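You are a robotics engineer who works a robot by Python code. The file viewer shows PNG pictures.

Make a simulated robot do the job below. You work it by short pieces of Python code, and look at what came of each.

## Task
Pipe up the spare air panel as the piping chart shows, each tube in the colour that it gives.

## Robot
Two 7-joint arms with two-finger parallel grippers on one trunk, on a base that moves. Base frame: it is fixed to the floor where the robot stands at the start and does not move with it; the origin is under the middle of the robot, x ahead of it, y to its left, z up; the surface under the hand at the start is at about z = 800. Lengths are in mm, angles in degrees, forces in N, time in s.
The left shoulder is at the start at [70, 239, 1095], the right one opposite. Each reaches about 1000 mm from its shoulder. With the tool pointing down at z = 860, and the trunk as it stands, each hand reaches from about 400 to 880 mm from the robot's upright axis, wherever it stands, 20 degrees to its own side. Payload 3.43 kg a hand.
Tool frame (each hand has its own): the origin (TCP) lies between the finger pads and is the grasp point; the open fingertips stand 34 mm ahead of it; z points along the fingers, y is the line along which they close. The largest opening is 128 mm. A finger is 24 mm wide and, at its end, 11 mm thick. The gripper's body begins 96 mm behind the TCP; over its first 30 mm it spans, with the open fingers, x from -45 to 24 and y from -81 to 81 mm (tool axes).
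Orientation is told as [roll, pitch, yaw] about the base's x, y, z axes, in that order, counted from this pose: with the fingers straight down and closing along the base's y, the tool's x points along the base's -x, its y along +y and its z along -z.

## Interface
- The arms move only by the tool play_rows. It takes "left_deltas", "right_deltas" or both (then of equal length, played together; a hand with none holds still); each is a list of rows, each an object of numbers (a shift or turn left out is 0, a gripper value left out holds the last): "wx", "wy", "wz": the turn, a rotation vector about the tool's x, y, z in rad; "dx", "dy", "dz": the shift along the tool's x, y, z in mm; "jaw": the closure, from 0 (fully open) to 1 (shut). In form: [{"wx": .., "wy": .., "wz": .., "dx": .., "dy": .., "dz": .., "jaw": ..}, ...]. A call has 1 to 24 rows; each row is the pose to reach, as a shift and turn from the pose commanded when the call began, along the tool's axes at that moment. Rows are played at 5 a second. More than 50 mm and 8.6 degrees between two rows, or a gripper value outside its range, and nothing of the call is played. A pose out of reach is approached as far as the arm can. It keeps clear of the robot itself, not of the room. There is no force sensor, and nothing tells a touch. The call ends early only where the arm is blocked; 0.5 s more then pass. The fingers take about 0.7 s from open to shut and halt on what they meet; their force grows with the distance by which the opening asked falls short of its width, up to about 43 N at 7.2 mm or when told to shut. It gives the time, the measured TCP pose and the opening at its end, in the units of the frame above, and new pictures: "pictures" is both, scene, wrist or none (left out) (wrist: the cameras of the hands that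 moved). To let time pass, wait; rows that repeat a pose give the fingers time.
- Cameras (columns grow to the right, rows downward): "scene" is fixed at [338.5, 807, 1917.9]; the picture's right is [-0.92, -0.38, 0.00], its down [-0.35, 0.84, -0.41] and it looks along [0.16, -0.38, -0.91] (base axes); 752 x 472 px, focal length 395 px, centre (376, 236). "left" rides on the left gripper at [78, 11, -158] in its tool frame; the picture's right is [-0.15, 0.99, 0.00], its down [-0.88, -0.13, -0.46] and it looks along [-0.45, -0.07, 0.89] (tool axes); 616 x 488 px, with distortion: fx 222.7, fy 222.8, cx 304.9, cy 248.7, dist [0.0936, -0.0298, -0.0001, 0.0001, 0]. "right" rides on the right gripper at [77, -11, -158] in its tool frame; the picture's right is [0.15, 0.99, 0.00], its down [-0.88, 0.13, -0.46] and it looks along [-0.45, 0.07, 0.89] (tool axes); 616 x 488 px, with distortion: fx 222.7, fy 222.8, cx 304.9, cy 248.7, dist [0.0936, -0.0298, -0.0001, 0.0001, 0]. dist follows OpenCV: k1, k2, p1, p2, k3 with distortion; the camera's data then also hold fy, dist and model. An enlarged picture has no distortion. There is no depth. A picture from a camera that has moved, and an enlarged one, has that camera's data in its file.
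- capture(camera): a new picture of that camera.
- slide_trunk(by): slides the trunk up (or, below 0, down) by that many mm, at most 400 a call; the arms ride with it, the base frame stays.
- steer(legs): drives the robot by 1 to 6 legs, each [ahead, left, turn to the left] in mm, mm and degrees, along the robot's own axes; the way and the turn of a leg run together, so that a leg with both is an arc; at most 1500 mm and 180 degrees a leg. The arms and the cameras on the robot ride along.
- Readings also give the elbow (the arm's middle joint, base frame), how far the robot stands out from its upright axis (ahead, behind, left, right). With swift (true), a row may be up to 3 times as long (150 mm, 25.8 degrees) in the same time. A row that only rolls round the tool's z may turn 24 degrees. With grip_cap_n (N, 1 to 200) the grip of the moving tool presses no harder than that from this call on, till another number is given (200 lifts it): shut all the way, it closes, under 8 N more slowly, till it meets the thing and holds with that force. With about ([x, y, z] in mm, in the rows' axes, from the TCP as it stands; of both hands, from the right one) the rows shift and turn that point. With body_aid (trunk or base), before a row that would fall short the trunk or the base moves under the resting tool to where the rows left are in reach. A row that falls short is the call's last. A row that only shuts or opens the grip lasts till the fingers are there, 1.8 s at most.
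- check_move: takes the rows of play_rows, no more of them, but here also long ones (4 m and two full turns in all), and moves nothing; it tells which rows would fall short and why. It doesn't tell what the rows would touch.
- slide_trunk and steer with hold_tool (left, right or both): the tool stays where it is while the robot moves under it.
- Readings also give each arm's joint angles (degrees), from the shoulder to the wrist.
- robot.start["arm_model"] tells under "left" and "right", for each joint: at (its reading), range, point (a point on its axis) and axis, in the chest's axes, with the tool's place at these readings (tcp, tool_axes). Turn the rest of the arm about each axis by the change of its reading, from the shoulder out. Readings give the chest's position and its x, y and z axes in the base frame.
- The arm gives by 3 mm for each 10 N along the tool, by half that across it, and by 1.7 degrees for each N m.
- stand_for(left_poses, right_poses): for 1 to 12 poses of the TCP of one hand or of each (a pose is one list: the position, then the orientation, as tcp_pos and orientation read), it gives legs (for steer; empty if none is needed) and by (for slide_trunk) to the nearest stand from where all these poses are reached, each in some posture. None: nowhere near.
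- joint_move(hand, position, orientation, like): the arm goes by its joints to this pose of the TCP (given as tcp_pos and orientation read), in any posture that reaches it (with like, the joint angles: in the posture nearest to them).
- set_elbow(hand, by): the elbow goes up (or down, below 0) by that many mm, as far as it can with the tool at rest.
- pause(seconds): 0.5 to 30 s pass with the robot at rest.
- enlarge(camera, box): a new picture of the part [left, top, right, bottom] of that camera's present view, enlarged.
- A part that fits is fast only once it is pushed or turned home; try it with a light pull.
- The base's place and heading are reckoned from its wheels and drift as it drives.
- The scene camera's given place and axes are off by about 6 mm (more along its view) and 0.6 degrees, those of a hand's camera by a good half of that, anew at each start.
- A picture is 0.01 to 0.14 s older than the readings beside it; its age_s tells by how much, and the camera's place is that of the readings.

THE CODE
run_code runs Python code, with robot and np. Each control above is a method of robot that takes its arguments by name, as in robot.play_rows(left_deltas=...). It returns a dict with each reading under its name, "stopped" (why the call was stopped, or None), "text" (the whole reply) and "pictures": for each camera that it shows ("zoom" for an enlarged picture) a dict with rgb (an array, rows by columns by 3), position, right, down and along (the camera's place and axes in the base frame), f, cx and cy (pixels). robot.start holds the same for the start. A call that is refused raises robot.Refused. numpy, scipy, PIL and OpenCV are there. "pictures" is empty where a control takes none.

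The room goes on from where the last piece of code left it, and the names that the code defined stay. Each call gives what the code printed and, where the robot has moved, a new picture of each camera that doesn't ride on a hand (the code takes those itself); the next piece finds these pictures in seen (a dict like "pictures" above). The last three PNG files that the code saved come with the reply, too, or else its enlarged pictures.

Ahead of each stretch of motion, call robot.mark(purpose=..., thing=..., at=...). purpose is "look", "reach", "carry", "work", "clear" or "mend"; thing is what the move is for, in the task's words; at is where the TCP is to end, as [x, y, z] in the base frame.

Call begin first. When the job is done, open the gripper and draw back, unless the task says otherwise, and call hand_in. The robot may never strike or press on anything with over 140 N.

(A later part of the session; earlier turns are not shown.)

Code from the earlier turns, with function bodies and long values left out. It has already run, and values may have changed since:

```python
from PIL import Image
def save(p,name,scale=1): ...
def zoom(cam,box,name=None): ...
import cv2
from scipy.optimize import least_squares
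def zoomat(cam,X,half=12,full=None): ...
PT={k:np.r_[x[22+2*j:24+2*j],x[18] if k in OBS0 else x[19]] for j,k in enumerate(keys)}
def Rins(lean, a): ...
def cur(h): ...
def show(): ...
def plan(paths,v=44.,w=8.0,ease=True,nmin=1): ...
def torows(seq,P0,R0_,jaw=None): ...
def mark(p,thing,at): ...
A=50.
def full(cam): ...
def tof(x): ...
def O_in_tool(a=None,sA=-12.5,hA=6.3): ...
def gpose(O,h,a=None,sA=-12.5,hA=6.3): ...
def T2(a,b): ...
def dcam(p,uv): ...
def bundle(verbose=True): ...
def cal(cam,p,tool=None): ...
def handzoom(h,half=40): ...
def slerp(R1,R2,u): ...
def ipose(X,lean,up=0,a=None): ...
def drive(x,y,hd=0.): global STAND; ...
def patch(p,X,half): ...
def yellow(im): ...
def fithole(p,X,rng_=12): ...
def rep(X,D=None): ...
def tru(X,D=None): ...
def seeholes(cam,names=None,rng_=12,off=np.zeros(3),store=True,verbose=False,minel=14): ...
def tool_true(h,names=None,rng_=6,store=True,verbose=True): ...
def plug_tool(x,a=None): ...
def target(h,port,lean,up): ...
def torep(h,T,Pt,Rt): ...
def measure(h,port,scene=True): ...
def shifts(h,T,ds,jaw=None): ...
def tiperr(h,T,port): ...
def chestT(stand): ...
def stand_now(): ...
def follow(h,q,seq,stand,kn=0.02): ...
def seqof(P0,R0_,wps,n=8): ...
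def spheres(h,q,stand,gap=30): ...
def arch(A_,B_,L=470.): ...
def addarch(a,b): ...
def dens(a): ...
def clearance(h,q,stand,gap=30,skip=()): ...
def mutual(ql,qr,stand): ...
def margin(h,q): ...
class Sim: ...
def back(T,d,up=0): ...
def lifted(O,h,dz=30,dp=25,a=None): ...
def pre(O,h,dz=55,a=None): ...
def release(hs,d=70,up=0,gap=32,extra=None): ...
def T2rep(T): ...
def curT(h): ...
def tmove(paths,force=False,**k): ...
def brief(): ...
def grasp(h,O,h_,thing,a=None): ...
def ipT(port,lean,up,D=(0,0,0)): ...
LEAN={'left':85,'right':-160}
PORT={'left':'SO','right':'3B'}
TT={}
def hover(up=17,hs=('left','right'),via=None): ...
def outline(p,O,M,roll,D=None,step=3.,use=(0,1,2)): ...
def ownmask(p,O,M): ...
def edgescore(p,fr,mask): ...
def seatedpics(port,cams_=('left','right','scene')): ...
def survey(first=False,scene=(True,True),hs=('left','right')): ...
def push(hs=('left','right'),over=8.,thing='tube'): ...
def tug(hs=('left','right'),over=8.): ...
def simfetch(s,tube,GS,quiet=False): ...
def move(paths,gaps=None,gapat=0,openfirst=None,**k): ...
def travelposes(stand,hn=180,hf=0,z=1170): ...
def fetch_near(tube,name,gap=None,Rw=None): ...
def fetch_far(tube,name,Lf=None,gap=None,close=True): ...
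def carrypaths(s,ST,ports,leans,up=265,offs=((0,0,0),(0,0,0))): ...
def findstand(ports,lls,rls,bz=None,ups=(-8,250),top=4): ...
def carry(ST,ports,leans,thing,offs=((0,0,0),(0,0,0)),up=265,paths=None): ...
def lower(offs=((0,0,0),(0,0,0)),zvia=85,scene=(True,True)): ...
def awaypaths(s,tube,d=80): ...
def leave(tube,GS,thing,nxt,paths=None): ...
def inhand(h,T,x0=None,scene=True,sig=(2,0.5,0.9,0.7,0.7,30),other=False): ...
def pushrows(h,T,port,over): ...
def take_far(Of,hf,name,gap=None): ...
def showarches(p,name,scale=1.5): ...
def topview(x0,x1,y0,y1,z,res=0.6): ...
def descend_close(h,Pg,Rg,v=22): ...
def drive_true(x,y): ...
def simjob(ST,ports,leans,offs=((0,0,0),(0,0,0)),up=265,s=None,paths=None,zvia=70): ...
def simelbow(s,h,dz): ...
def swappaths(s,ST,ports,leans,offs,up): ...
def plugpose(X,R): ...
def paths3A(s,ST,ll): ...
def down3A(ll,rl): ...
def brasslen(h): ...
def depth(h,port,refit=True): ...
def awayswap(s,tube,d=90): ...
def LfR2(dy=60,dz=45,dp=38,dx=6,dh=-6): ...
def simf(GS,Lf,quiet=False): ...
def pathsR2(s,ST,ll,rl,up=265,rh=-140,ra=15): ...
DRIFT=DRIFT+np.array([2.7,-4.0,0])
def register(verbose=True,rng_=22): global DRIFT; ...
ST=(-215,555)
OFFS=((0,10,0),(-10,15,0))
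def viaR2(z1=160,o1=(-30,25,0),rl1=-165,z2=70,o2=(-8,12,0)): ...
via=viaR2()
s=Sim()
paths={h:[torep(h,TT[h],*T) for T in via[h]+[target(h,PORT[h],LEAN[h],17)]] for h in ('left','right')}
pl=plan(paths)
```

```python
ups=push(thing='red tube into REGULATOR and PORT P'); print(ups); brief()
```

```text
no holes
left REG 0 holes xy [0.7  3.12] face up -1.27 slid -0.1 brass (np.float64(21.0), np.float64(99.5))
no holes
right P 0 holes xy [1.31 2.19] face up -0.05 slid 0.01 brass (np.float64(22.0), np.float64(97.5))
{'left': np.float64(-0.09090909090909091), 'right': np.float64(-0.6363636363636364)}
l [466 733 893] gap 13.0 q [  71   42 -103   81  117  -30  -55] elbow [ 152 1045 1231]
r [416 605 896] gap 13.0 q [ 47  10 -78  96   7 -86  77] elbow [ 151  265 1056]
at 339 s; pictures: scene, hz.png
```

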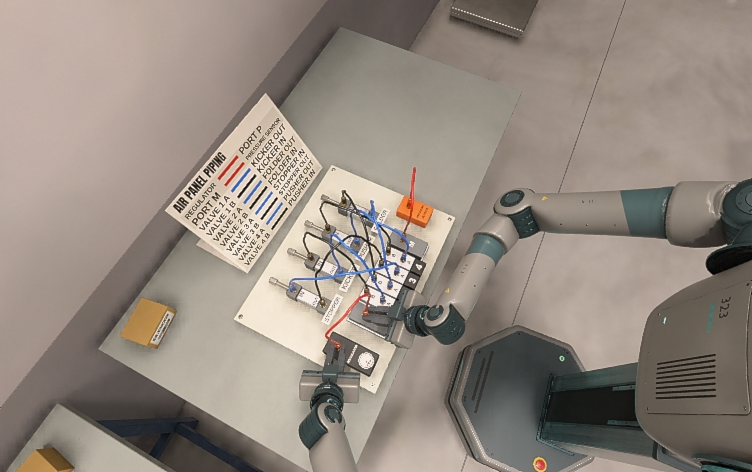

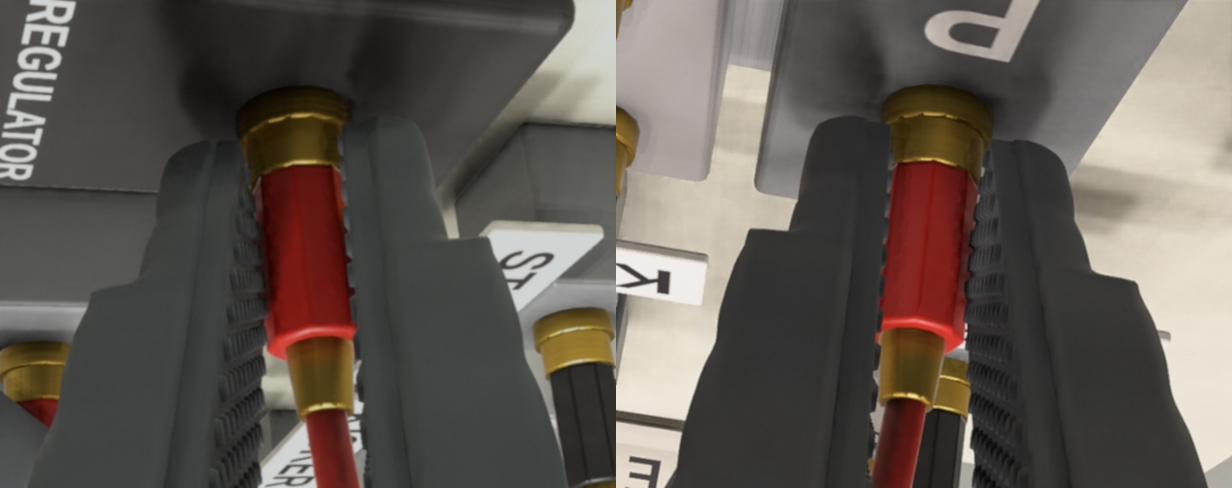

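```python
tug(); addarch('REG','P'); brief()
Image.fromarray(np.hstack([handzoom(h,40)['rgb'] for h in ('left','right')])).save('hz.png')
s=Sim()
fin={'left':[back(s.T['left'],80),(back(s.T['left'],150)[0]+[-30,20,40],s.T['left'][1])],'right':[back(s.T['right'],80),(back(s.T['right'],130)[0]+[-20,0,30],s.T['right'][1])]}
print({h:[p[0].round(0) for p in fin[h]] for h in fin}); s.move(fin,'away')
```

```text
no holes
left REG 0 holes xy [0.53 3.21] face up -1.43 slid 0.08 brass (np.float64(21.5), np.float64(99.5))
no holes
right P 0 holes xy [-0.34  1.97] face up -1.72 slid 0.06 brass (np.float64(22.5), np.float64(98.0))
l [466 732 893] gap 13.0 q [  73   42 -106   82  117  -29  -54] elbow [ 153 1044 1239]
r [416 604 895] gap 13.0 q [ 47  10 -78  96   9 -87  77] elbow [ 152  260 1061]
{'left': [array([449., 782., 954.]), array([ 404.,  845., 1047.])], 'right': [array([364., 603., 956.]), array([ 311.,  602., 1024.])]}
away: l REG-P 12 finger@0 | r 1B-KI 38 finger@0 | r 1A-KO 19 finger@2 | r REG-P 11 finger@0 | r lim 3 j6@15  q [ 75  63 -89  99 112 -48 -48] [  57    9  -82  121   19 -112   89]
at 340 s; pictures: scene, hz.png
```

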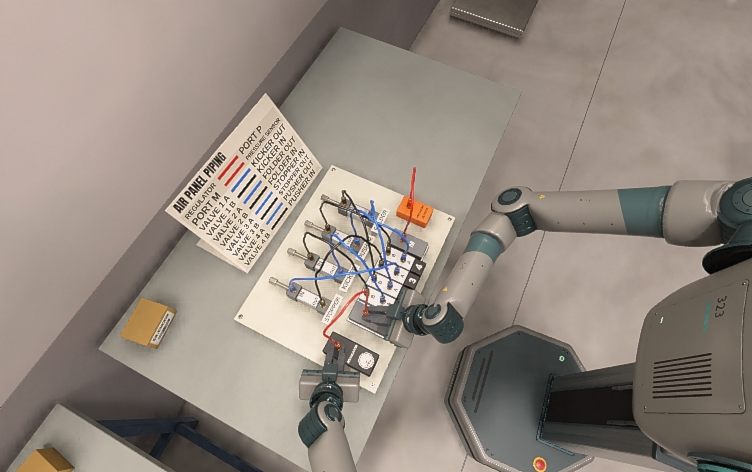

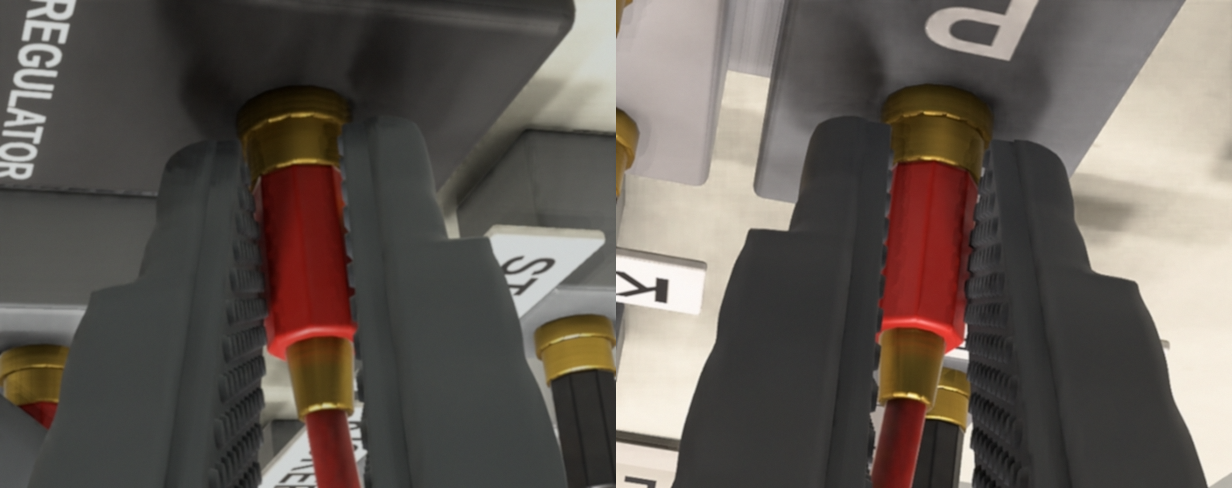

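```python
s=Sim()
fin={'left':[back(s.T['left'],80),(np.array([400,860,1060.]),Rins(115,A+10))],
     'right':[back(s.T['right'],80),(np.array([280,590,1060.]),Rins(-178,A+35))]}
w=s.move(fin,'away')
print({k:round(v[0]) for k,v in w.items() if v[0]<40})
if min(v[0] for k,v in w.items())>=8:
    mark('clear','red tube in REGULATOR and PORT P',T2rep(fin['right'][-1])[0]); tmove(fin,openfirst={'left':32,'right':32}); brief()
    save(zoom('scene',[230,150,480,400]),'s.png',1.6)
    Image.fromarray(np.hstack([full('left')['rgb'],full('right')['rgb']])).save('lr.png')
```

```text
away: l REG-P 12 finger@0 | r 1B-KI 38 finger@0 | r 1A-KO 19 finger@2 | r REG-P 11 finger@0 | r lim 5 j6@12  q [ 84  63 -95 102 101 -54 -31] [  70   10  -76  111   70 -107   92]
{('left', 'REG-P'): 12, ('right', '1B-KI'): 38, ('right', '1A-KO'): 19, ('right', 'REG-P'): 11, ('right', 'lim'): 5}
at 340 s; pictures: none, as the robot has not moved
```

```python
best=None
for P_,l_,a_ in [((290,590,1040),-165,25),((290,580,1030),-155,15),((300,580,1040),-150,25),((290,590,1020),-160,20),((280,580,1030),-150,20)]:
    s=Sim(); f_={'left':fin['left'],'right':[back(s.T['right'],75),(np.array(P_,float),Rins(l_,A+a_))]}
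    w=s.move(f_,'away'); m=w.get(('right','lim'),(30,))[0]; c=min(v[0] for k,v in w.items() if k[1]!='lim')
    if c>=10 and (best is None or m>best[0]): best=(m,f_)
print(best[0])
if best[0]>=10:
    fin=best[1]
    mark('clear','red tube in REGULATOR and PORT P',T2rep(fin['right'][-1])[0]); tmove(fin,openfirst={'left':32,'right':32}); brief()
    save(zoom('scene',[230,150,480,400]),'s.png',1.6)
    Image.fromarray(np.hstack([full('left')['rgb'],full('right')['rgb']])).save('lr.png')
```

```text
away: l REG-P 12 finger@0 | r 1B-KI 38 finger@0 | r 1A-KO 18 finger@2 | r REG-P 11 finger@0 | r lim 10 j6@13  q [ 84  63 -95 102 101 -54 -31] [  67   13  -77  116   57 -104   80]
away: l REG-P 12 finger@0 | r 1B-KI 38 finger@0 | r 1A-KO 18 finger@2 | r REG-P 11 finger@0 | r lim 15 j6@11  q [ 84  63 -95 102 101 -54 -31] [ 63  18 -79 124  45 -98  71]
away: l REG-P 12 finger@0 | r 1B-KI 38 finger@0 | r 1A-KO 18 finger@2 | r REG-P 11 finger@0 | r lim 15 j6@11  q [ 84  63 -95 102 101 -54 -31] [ 68  16 -77 116  59 -98  63]
away: l REG-P 12 finger@0 | r 1B-KI 38 finger@0 | r 1A-KO 18 finger@2 | r REG-P 11 finger@0 | r lim 13 j6@12  q [ 84  63 -95 102 101 -54 -31] [  63   14  -79  119   49 -101   75]
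away: l REG-P 12 finger@0 | r 1B-KI 38 finger@0 | r 1A-KO 18 finger@2 | r REG-P 11 finger@0 | r lim 15 j6@11  q [ 84  63 -95 102 101 -54 -31] [ 65  17 -79 122  52 -97  66]
14.96106939128127
l [ 399  859 1064] gap 32.0 q [  98   62 -114  104  106  -46  -32] elbow [  59 1144 1368]
r [ 280  581 1033] gap 32.2 q [  60   17  -73  124   49 -103   63] elbow [ 202  208 1144]
at 343 s; pictures: scene, s.png, lr.png
```

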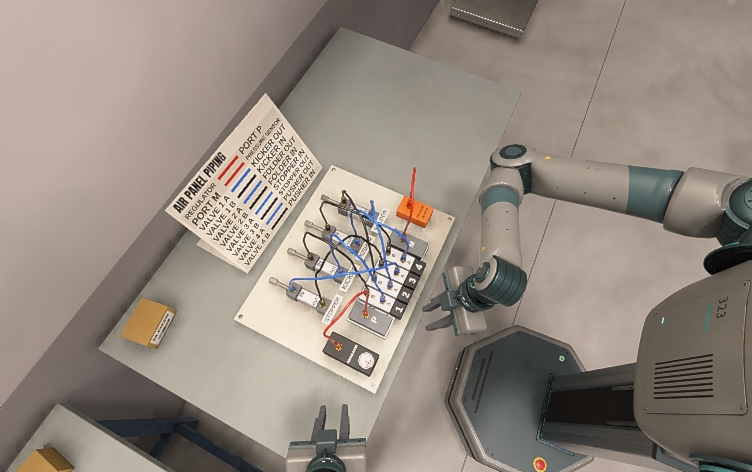

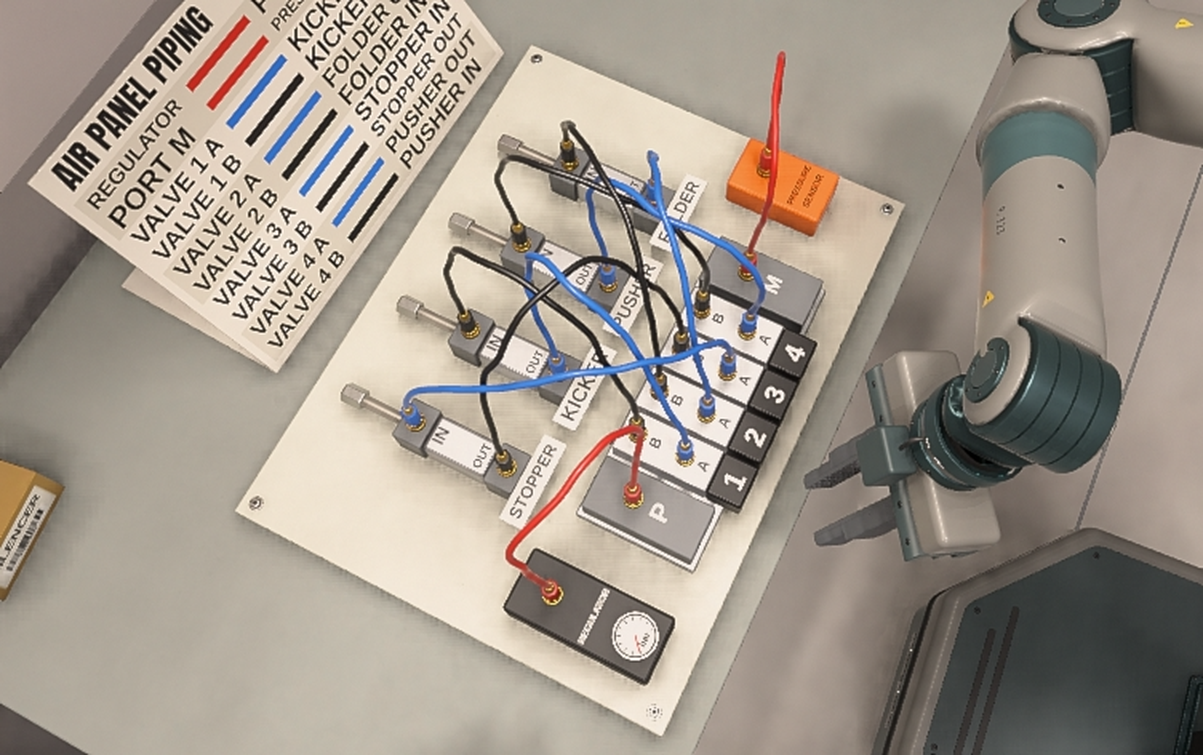

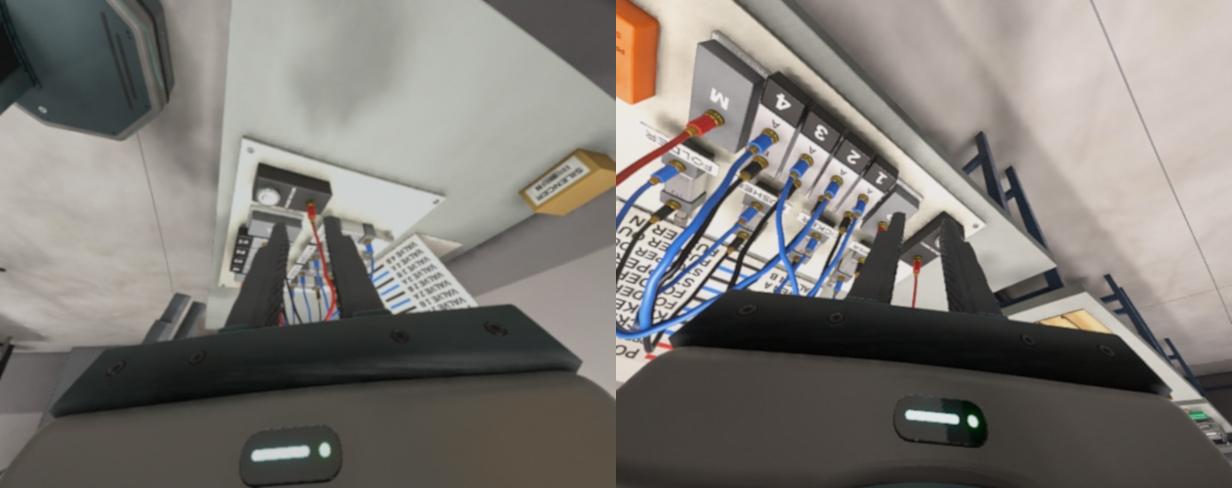

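```python
names=['REG','P','M','SENS','1A','KO','1B','KI','2A','FO','2B','FI','3A','SI','3B','SO','4A','PO','4B','PI']
fp=cal('scene',full('scene')); tiles=[]
for k in names:
    p=zoomat('scene',PT[k]+[0,0,8],24,fp); im=p['rgb']; H,W=im.shape[:2]; im=im[:,(W-H)//2:(W+H)//2]; im=cv2.resize(im[H//5:-H//5,H//5:-H//5],(240,240)).copy()
    cv2.putText(im,k,(5,25),0,0.8,(0,255,0),2); tiles.append(im)
Image.fromarray(np.vstack([np.hstack(tiles[i:i+4]) for i in range(0,20,4)])).save('plugs.png')
p=zoom('scene',[150,80,340,285]); im=Image.fromarray(p['rgb']); im=im.resize((im.width*2,im.height*2),Image.LANCZOS).rotate(-52,expand=True,resample=Image.BICUBIC); im.save('chart.png')
Image.fromarray(np.vstack([robot.start['pictures']['scene']['rgb'],full('scene')['rgb']])).save('cmp.png')
```

```text
at 343 s; pictures: plugs.png, chart.png, cmp.png
```

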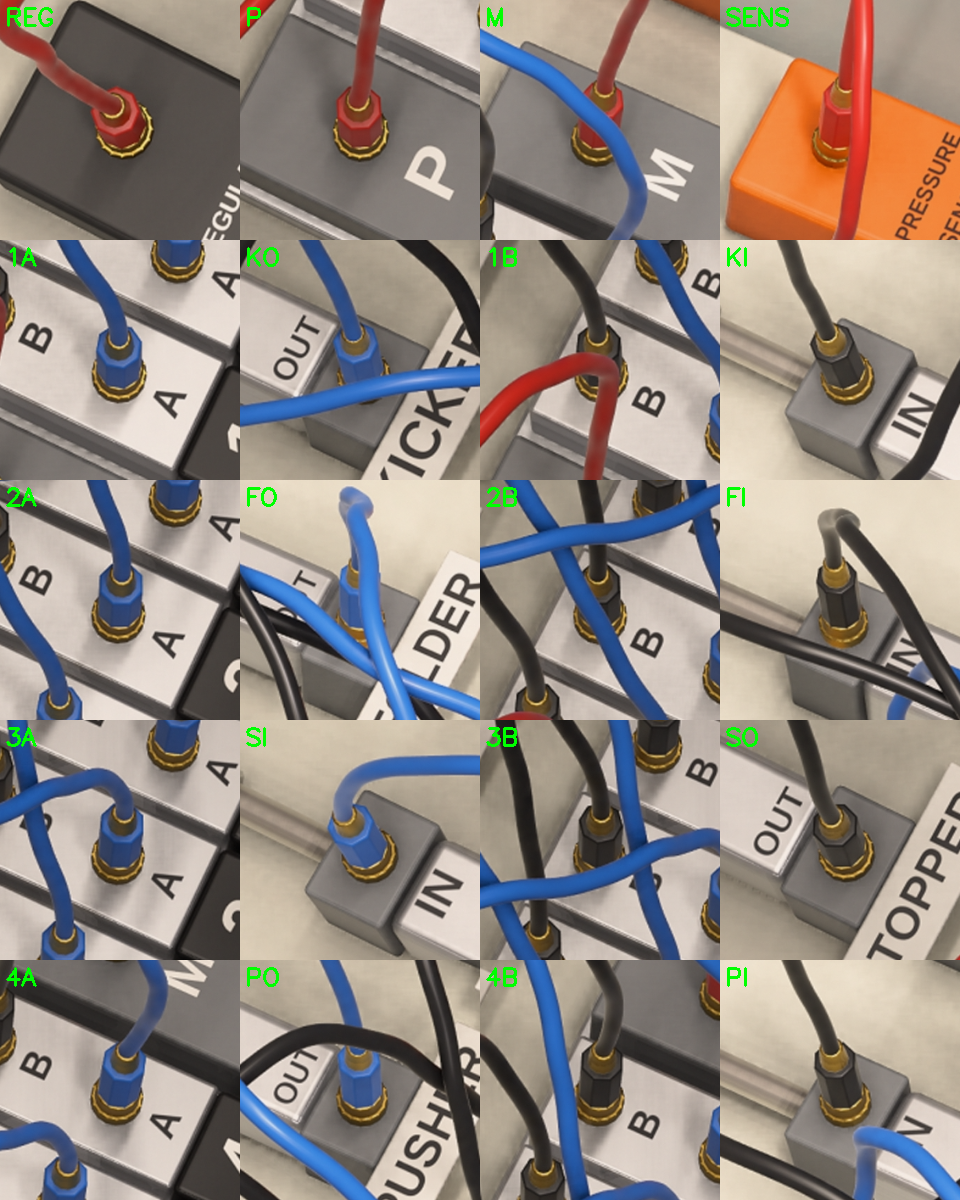

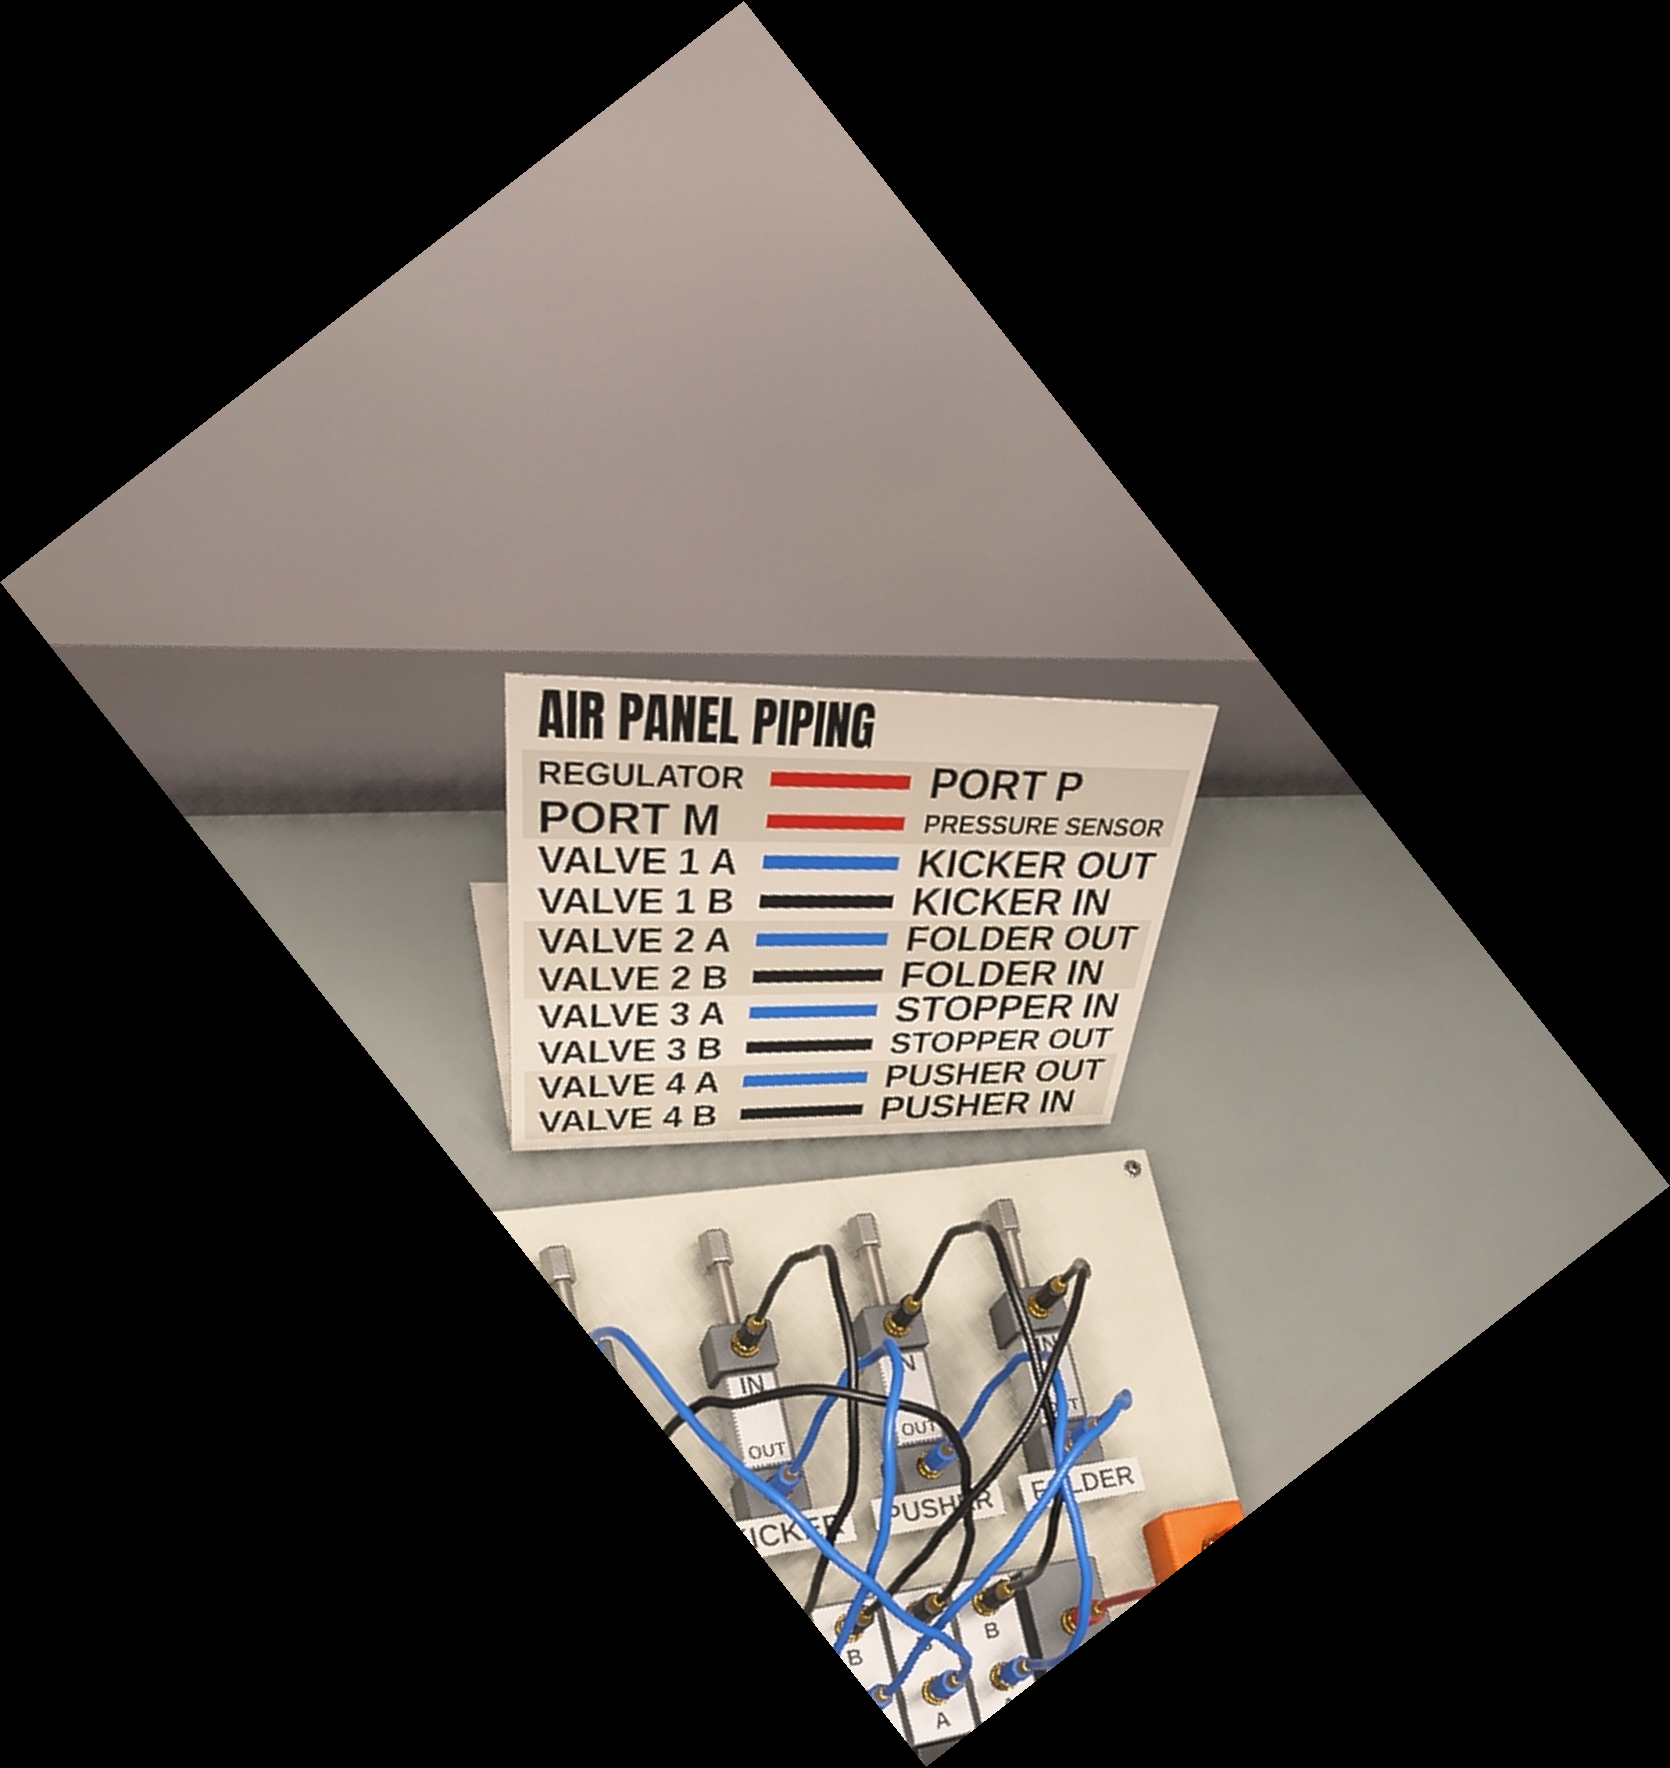

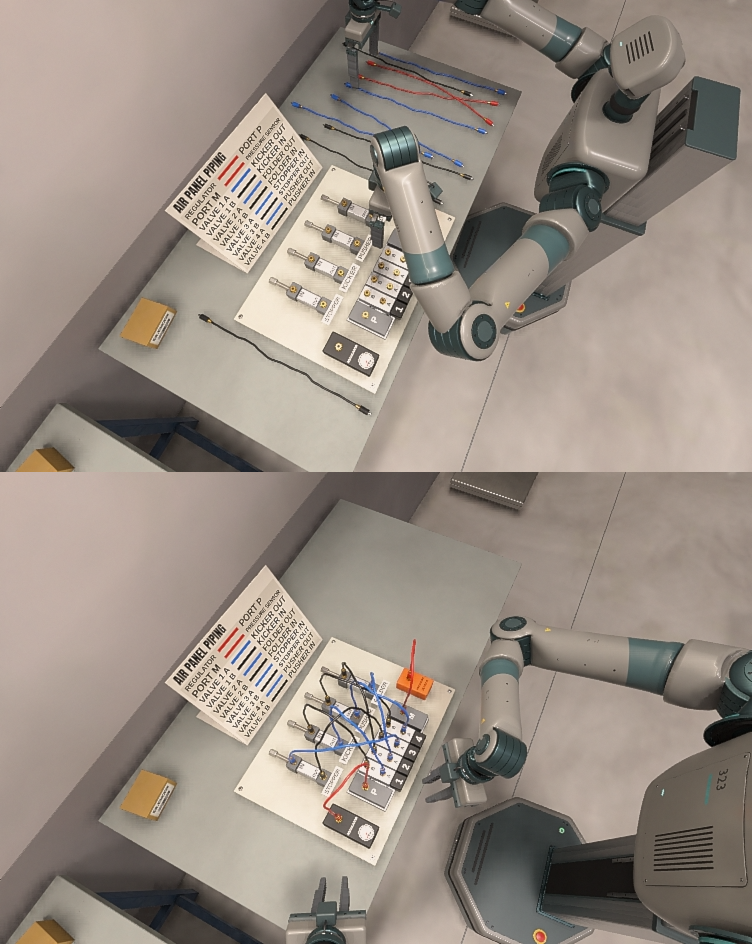

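Request:
hand_in()

```text
Handed in.
```

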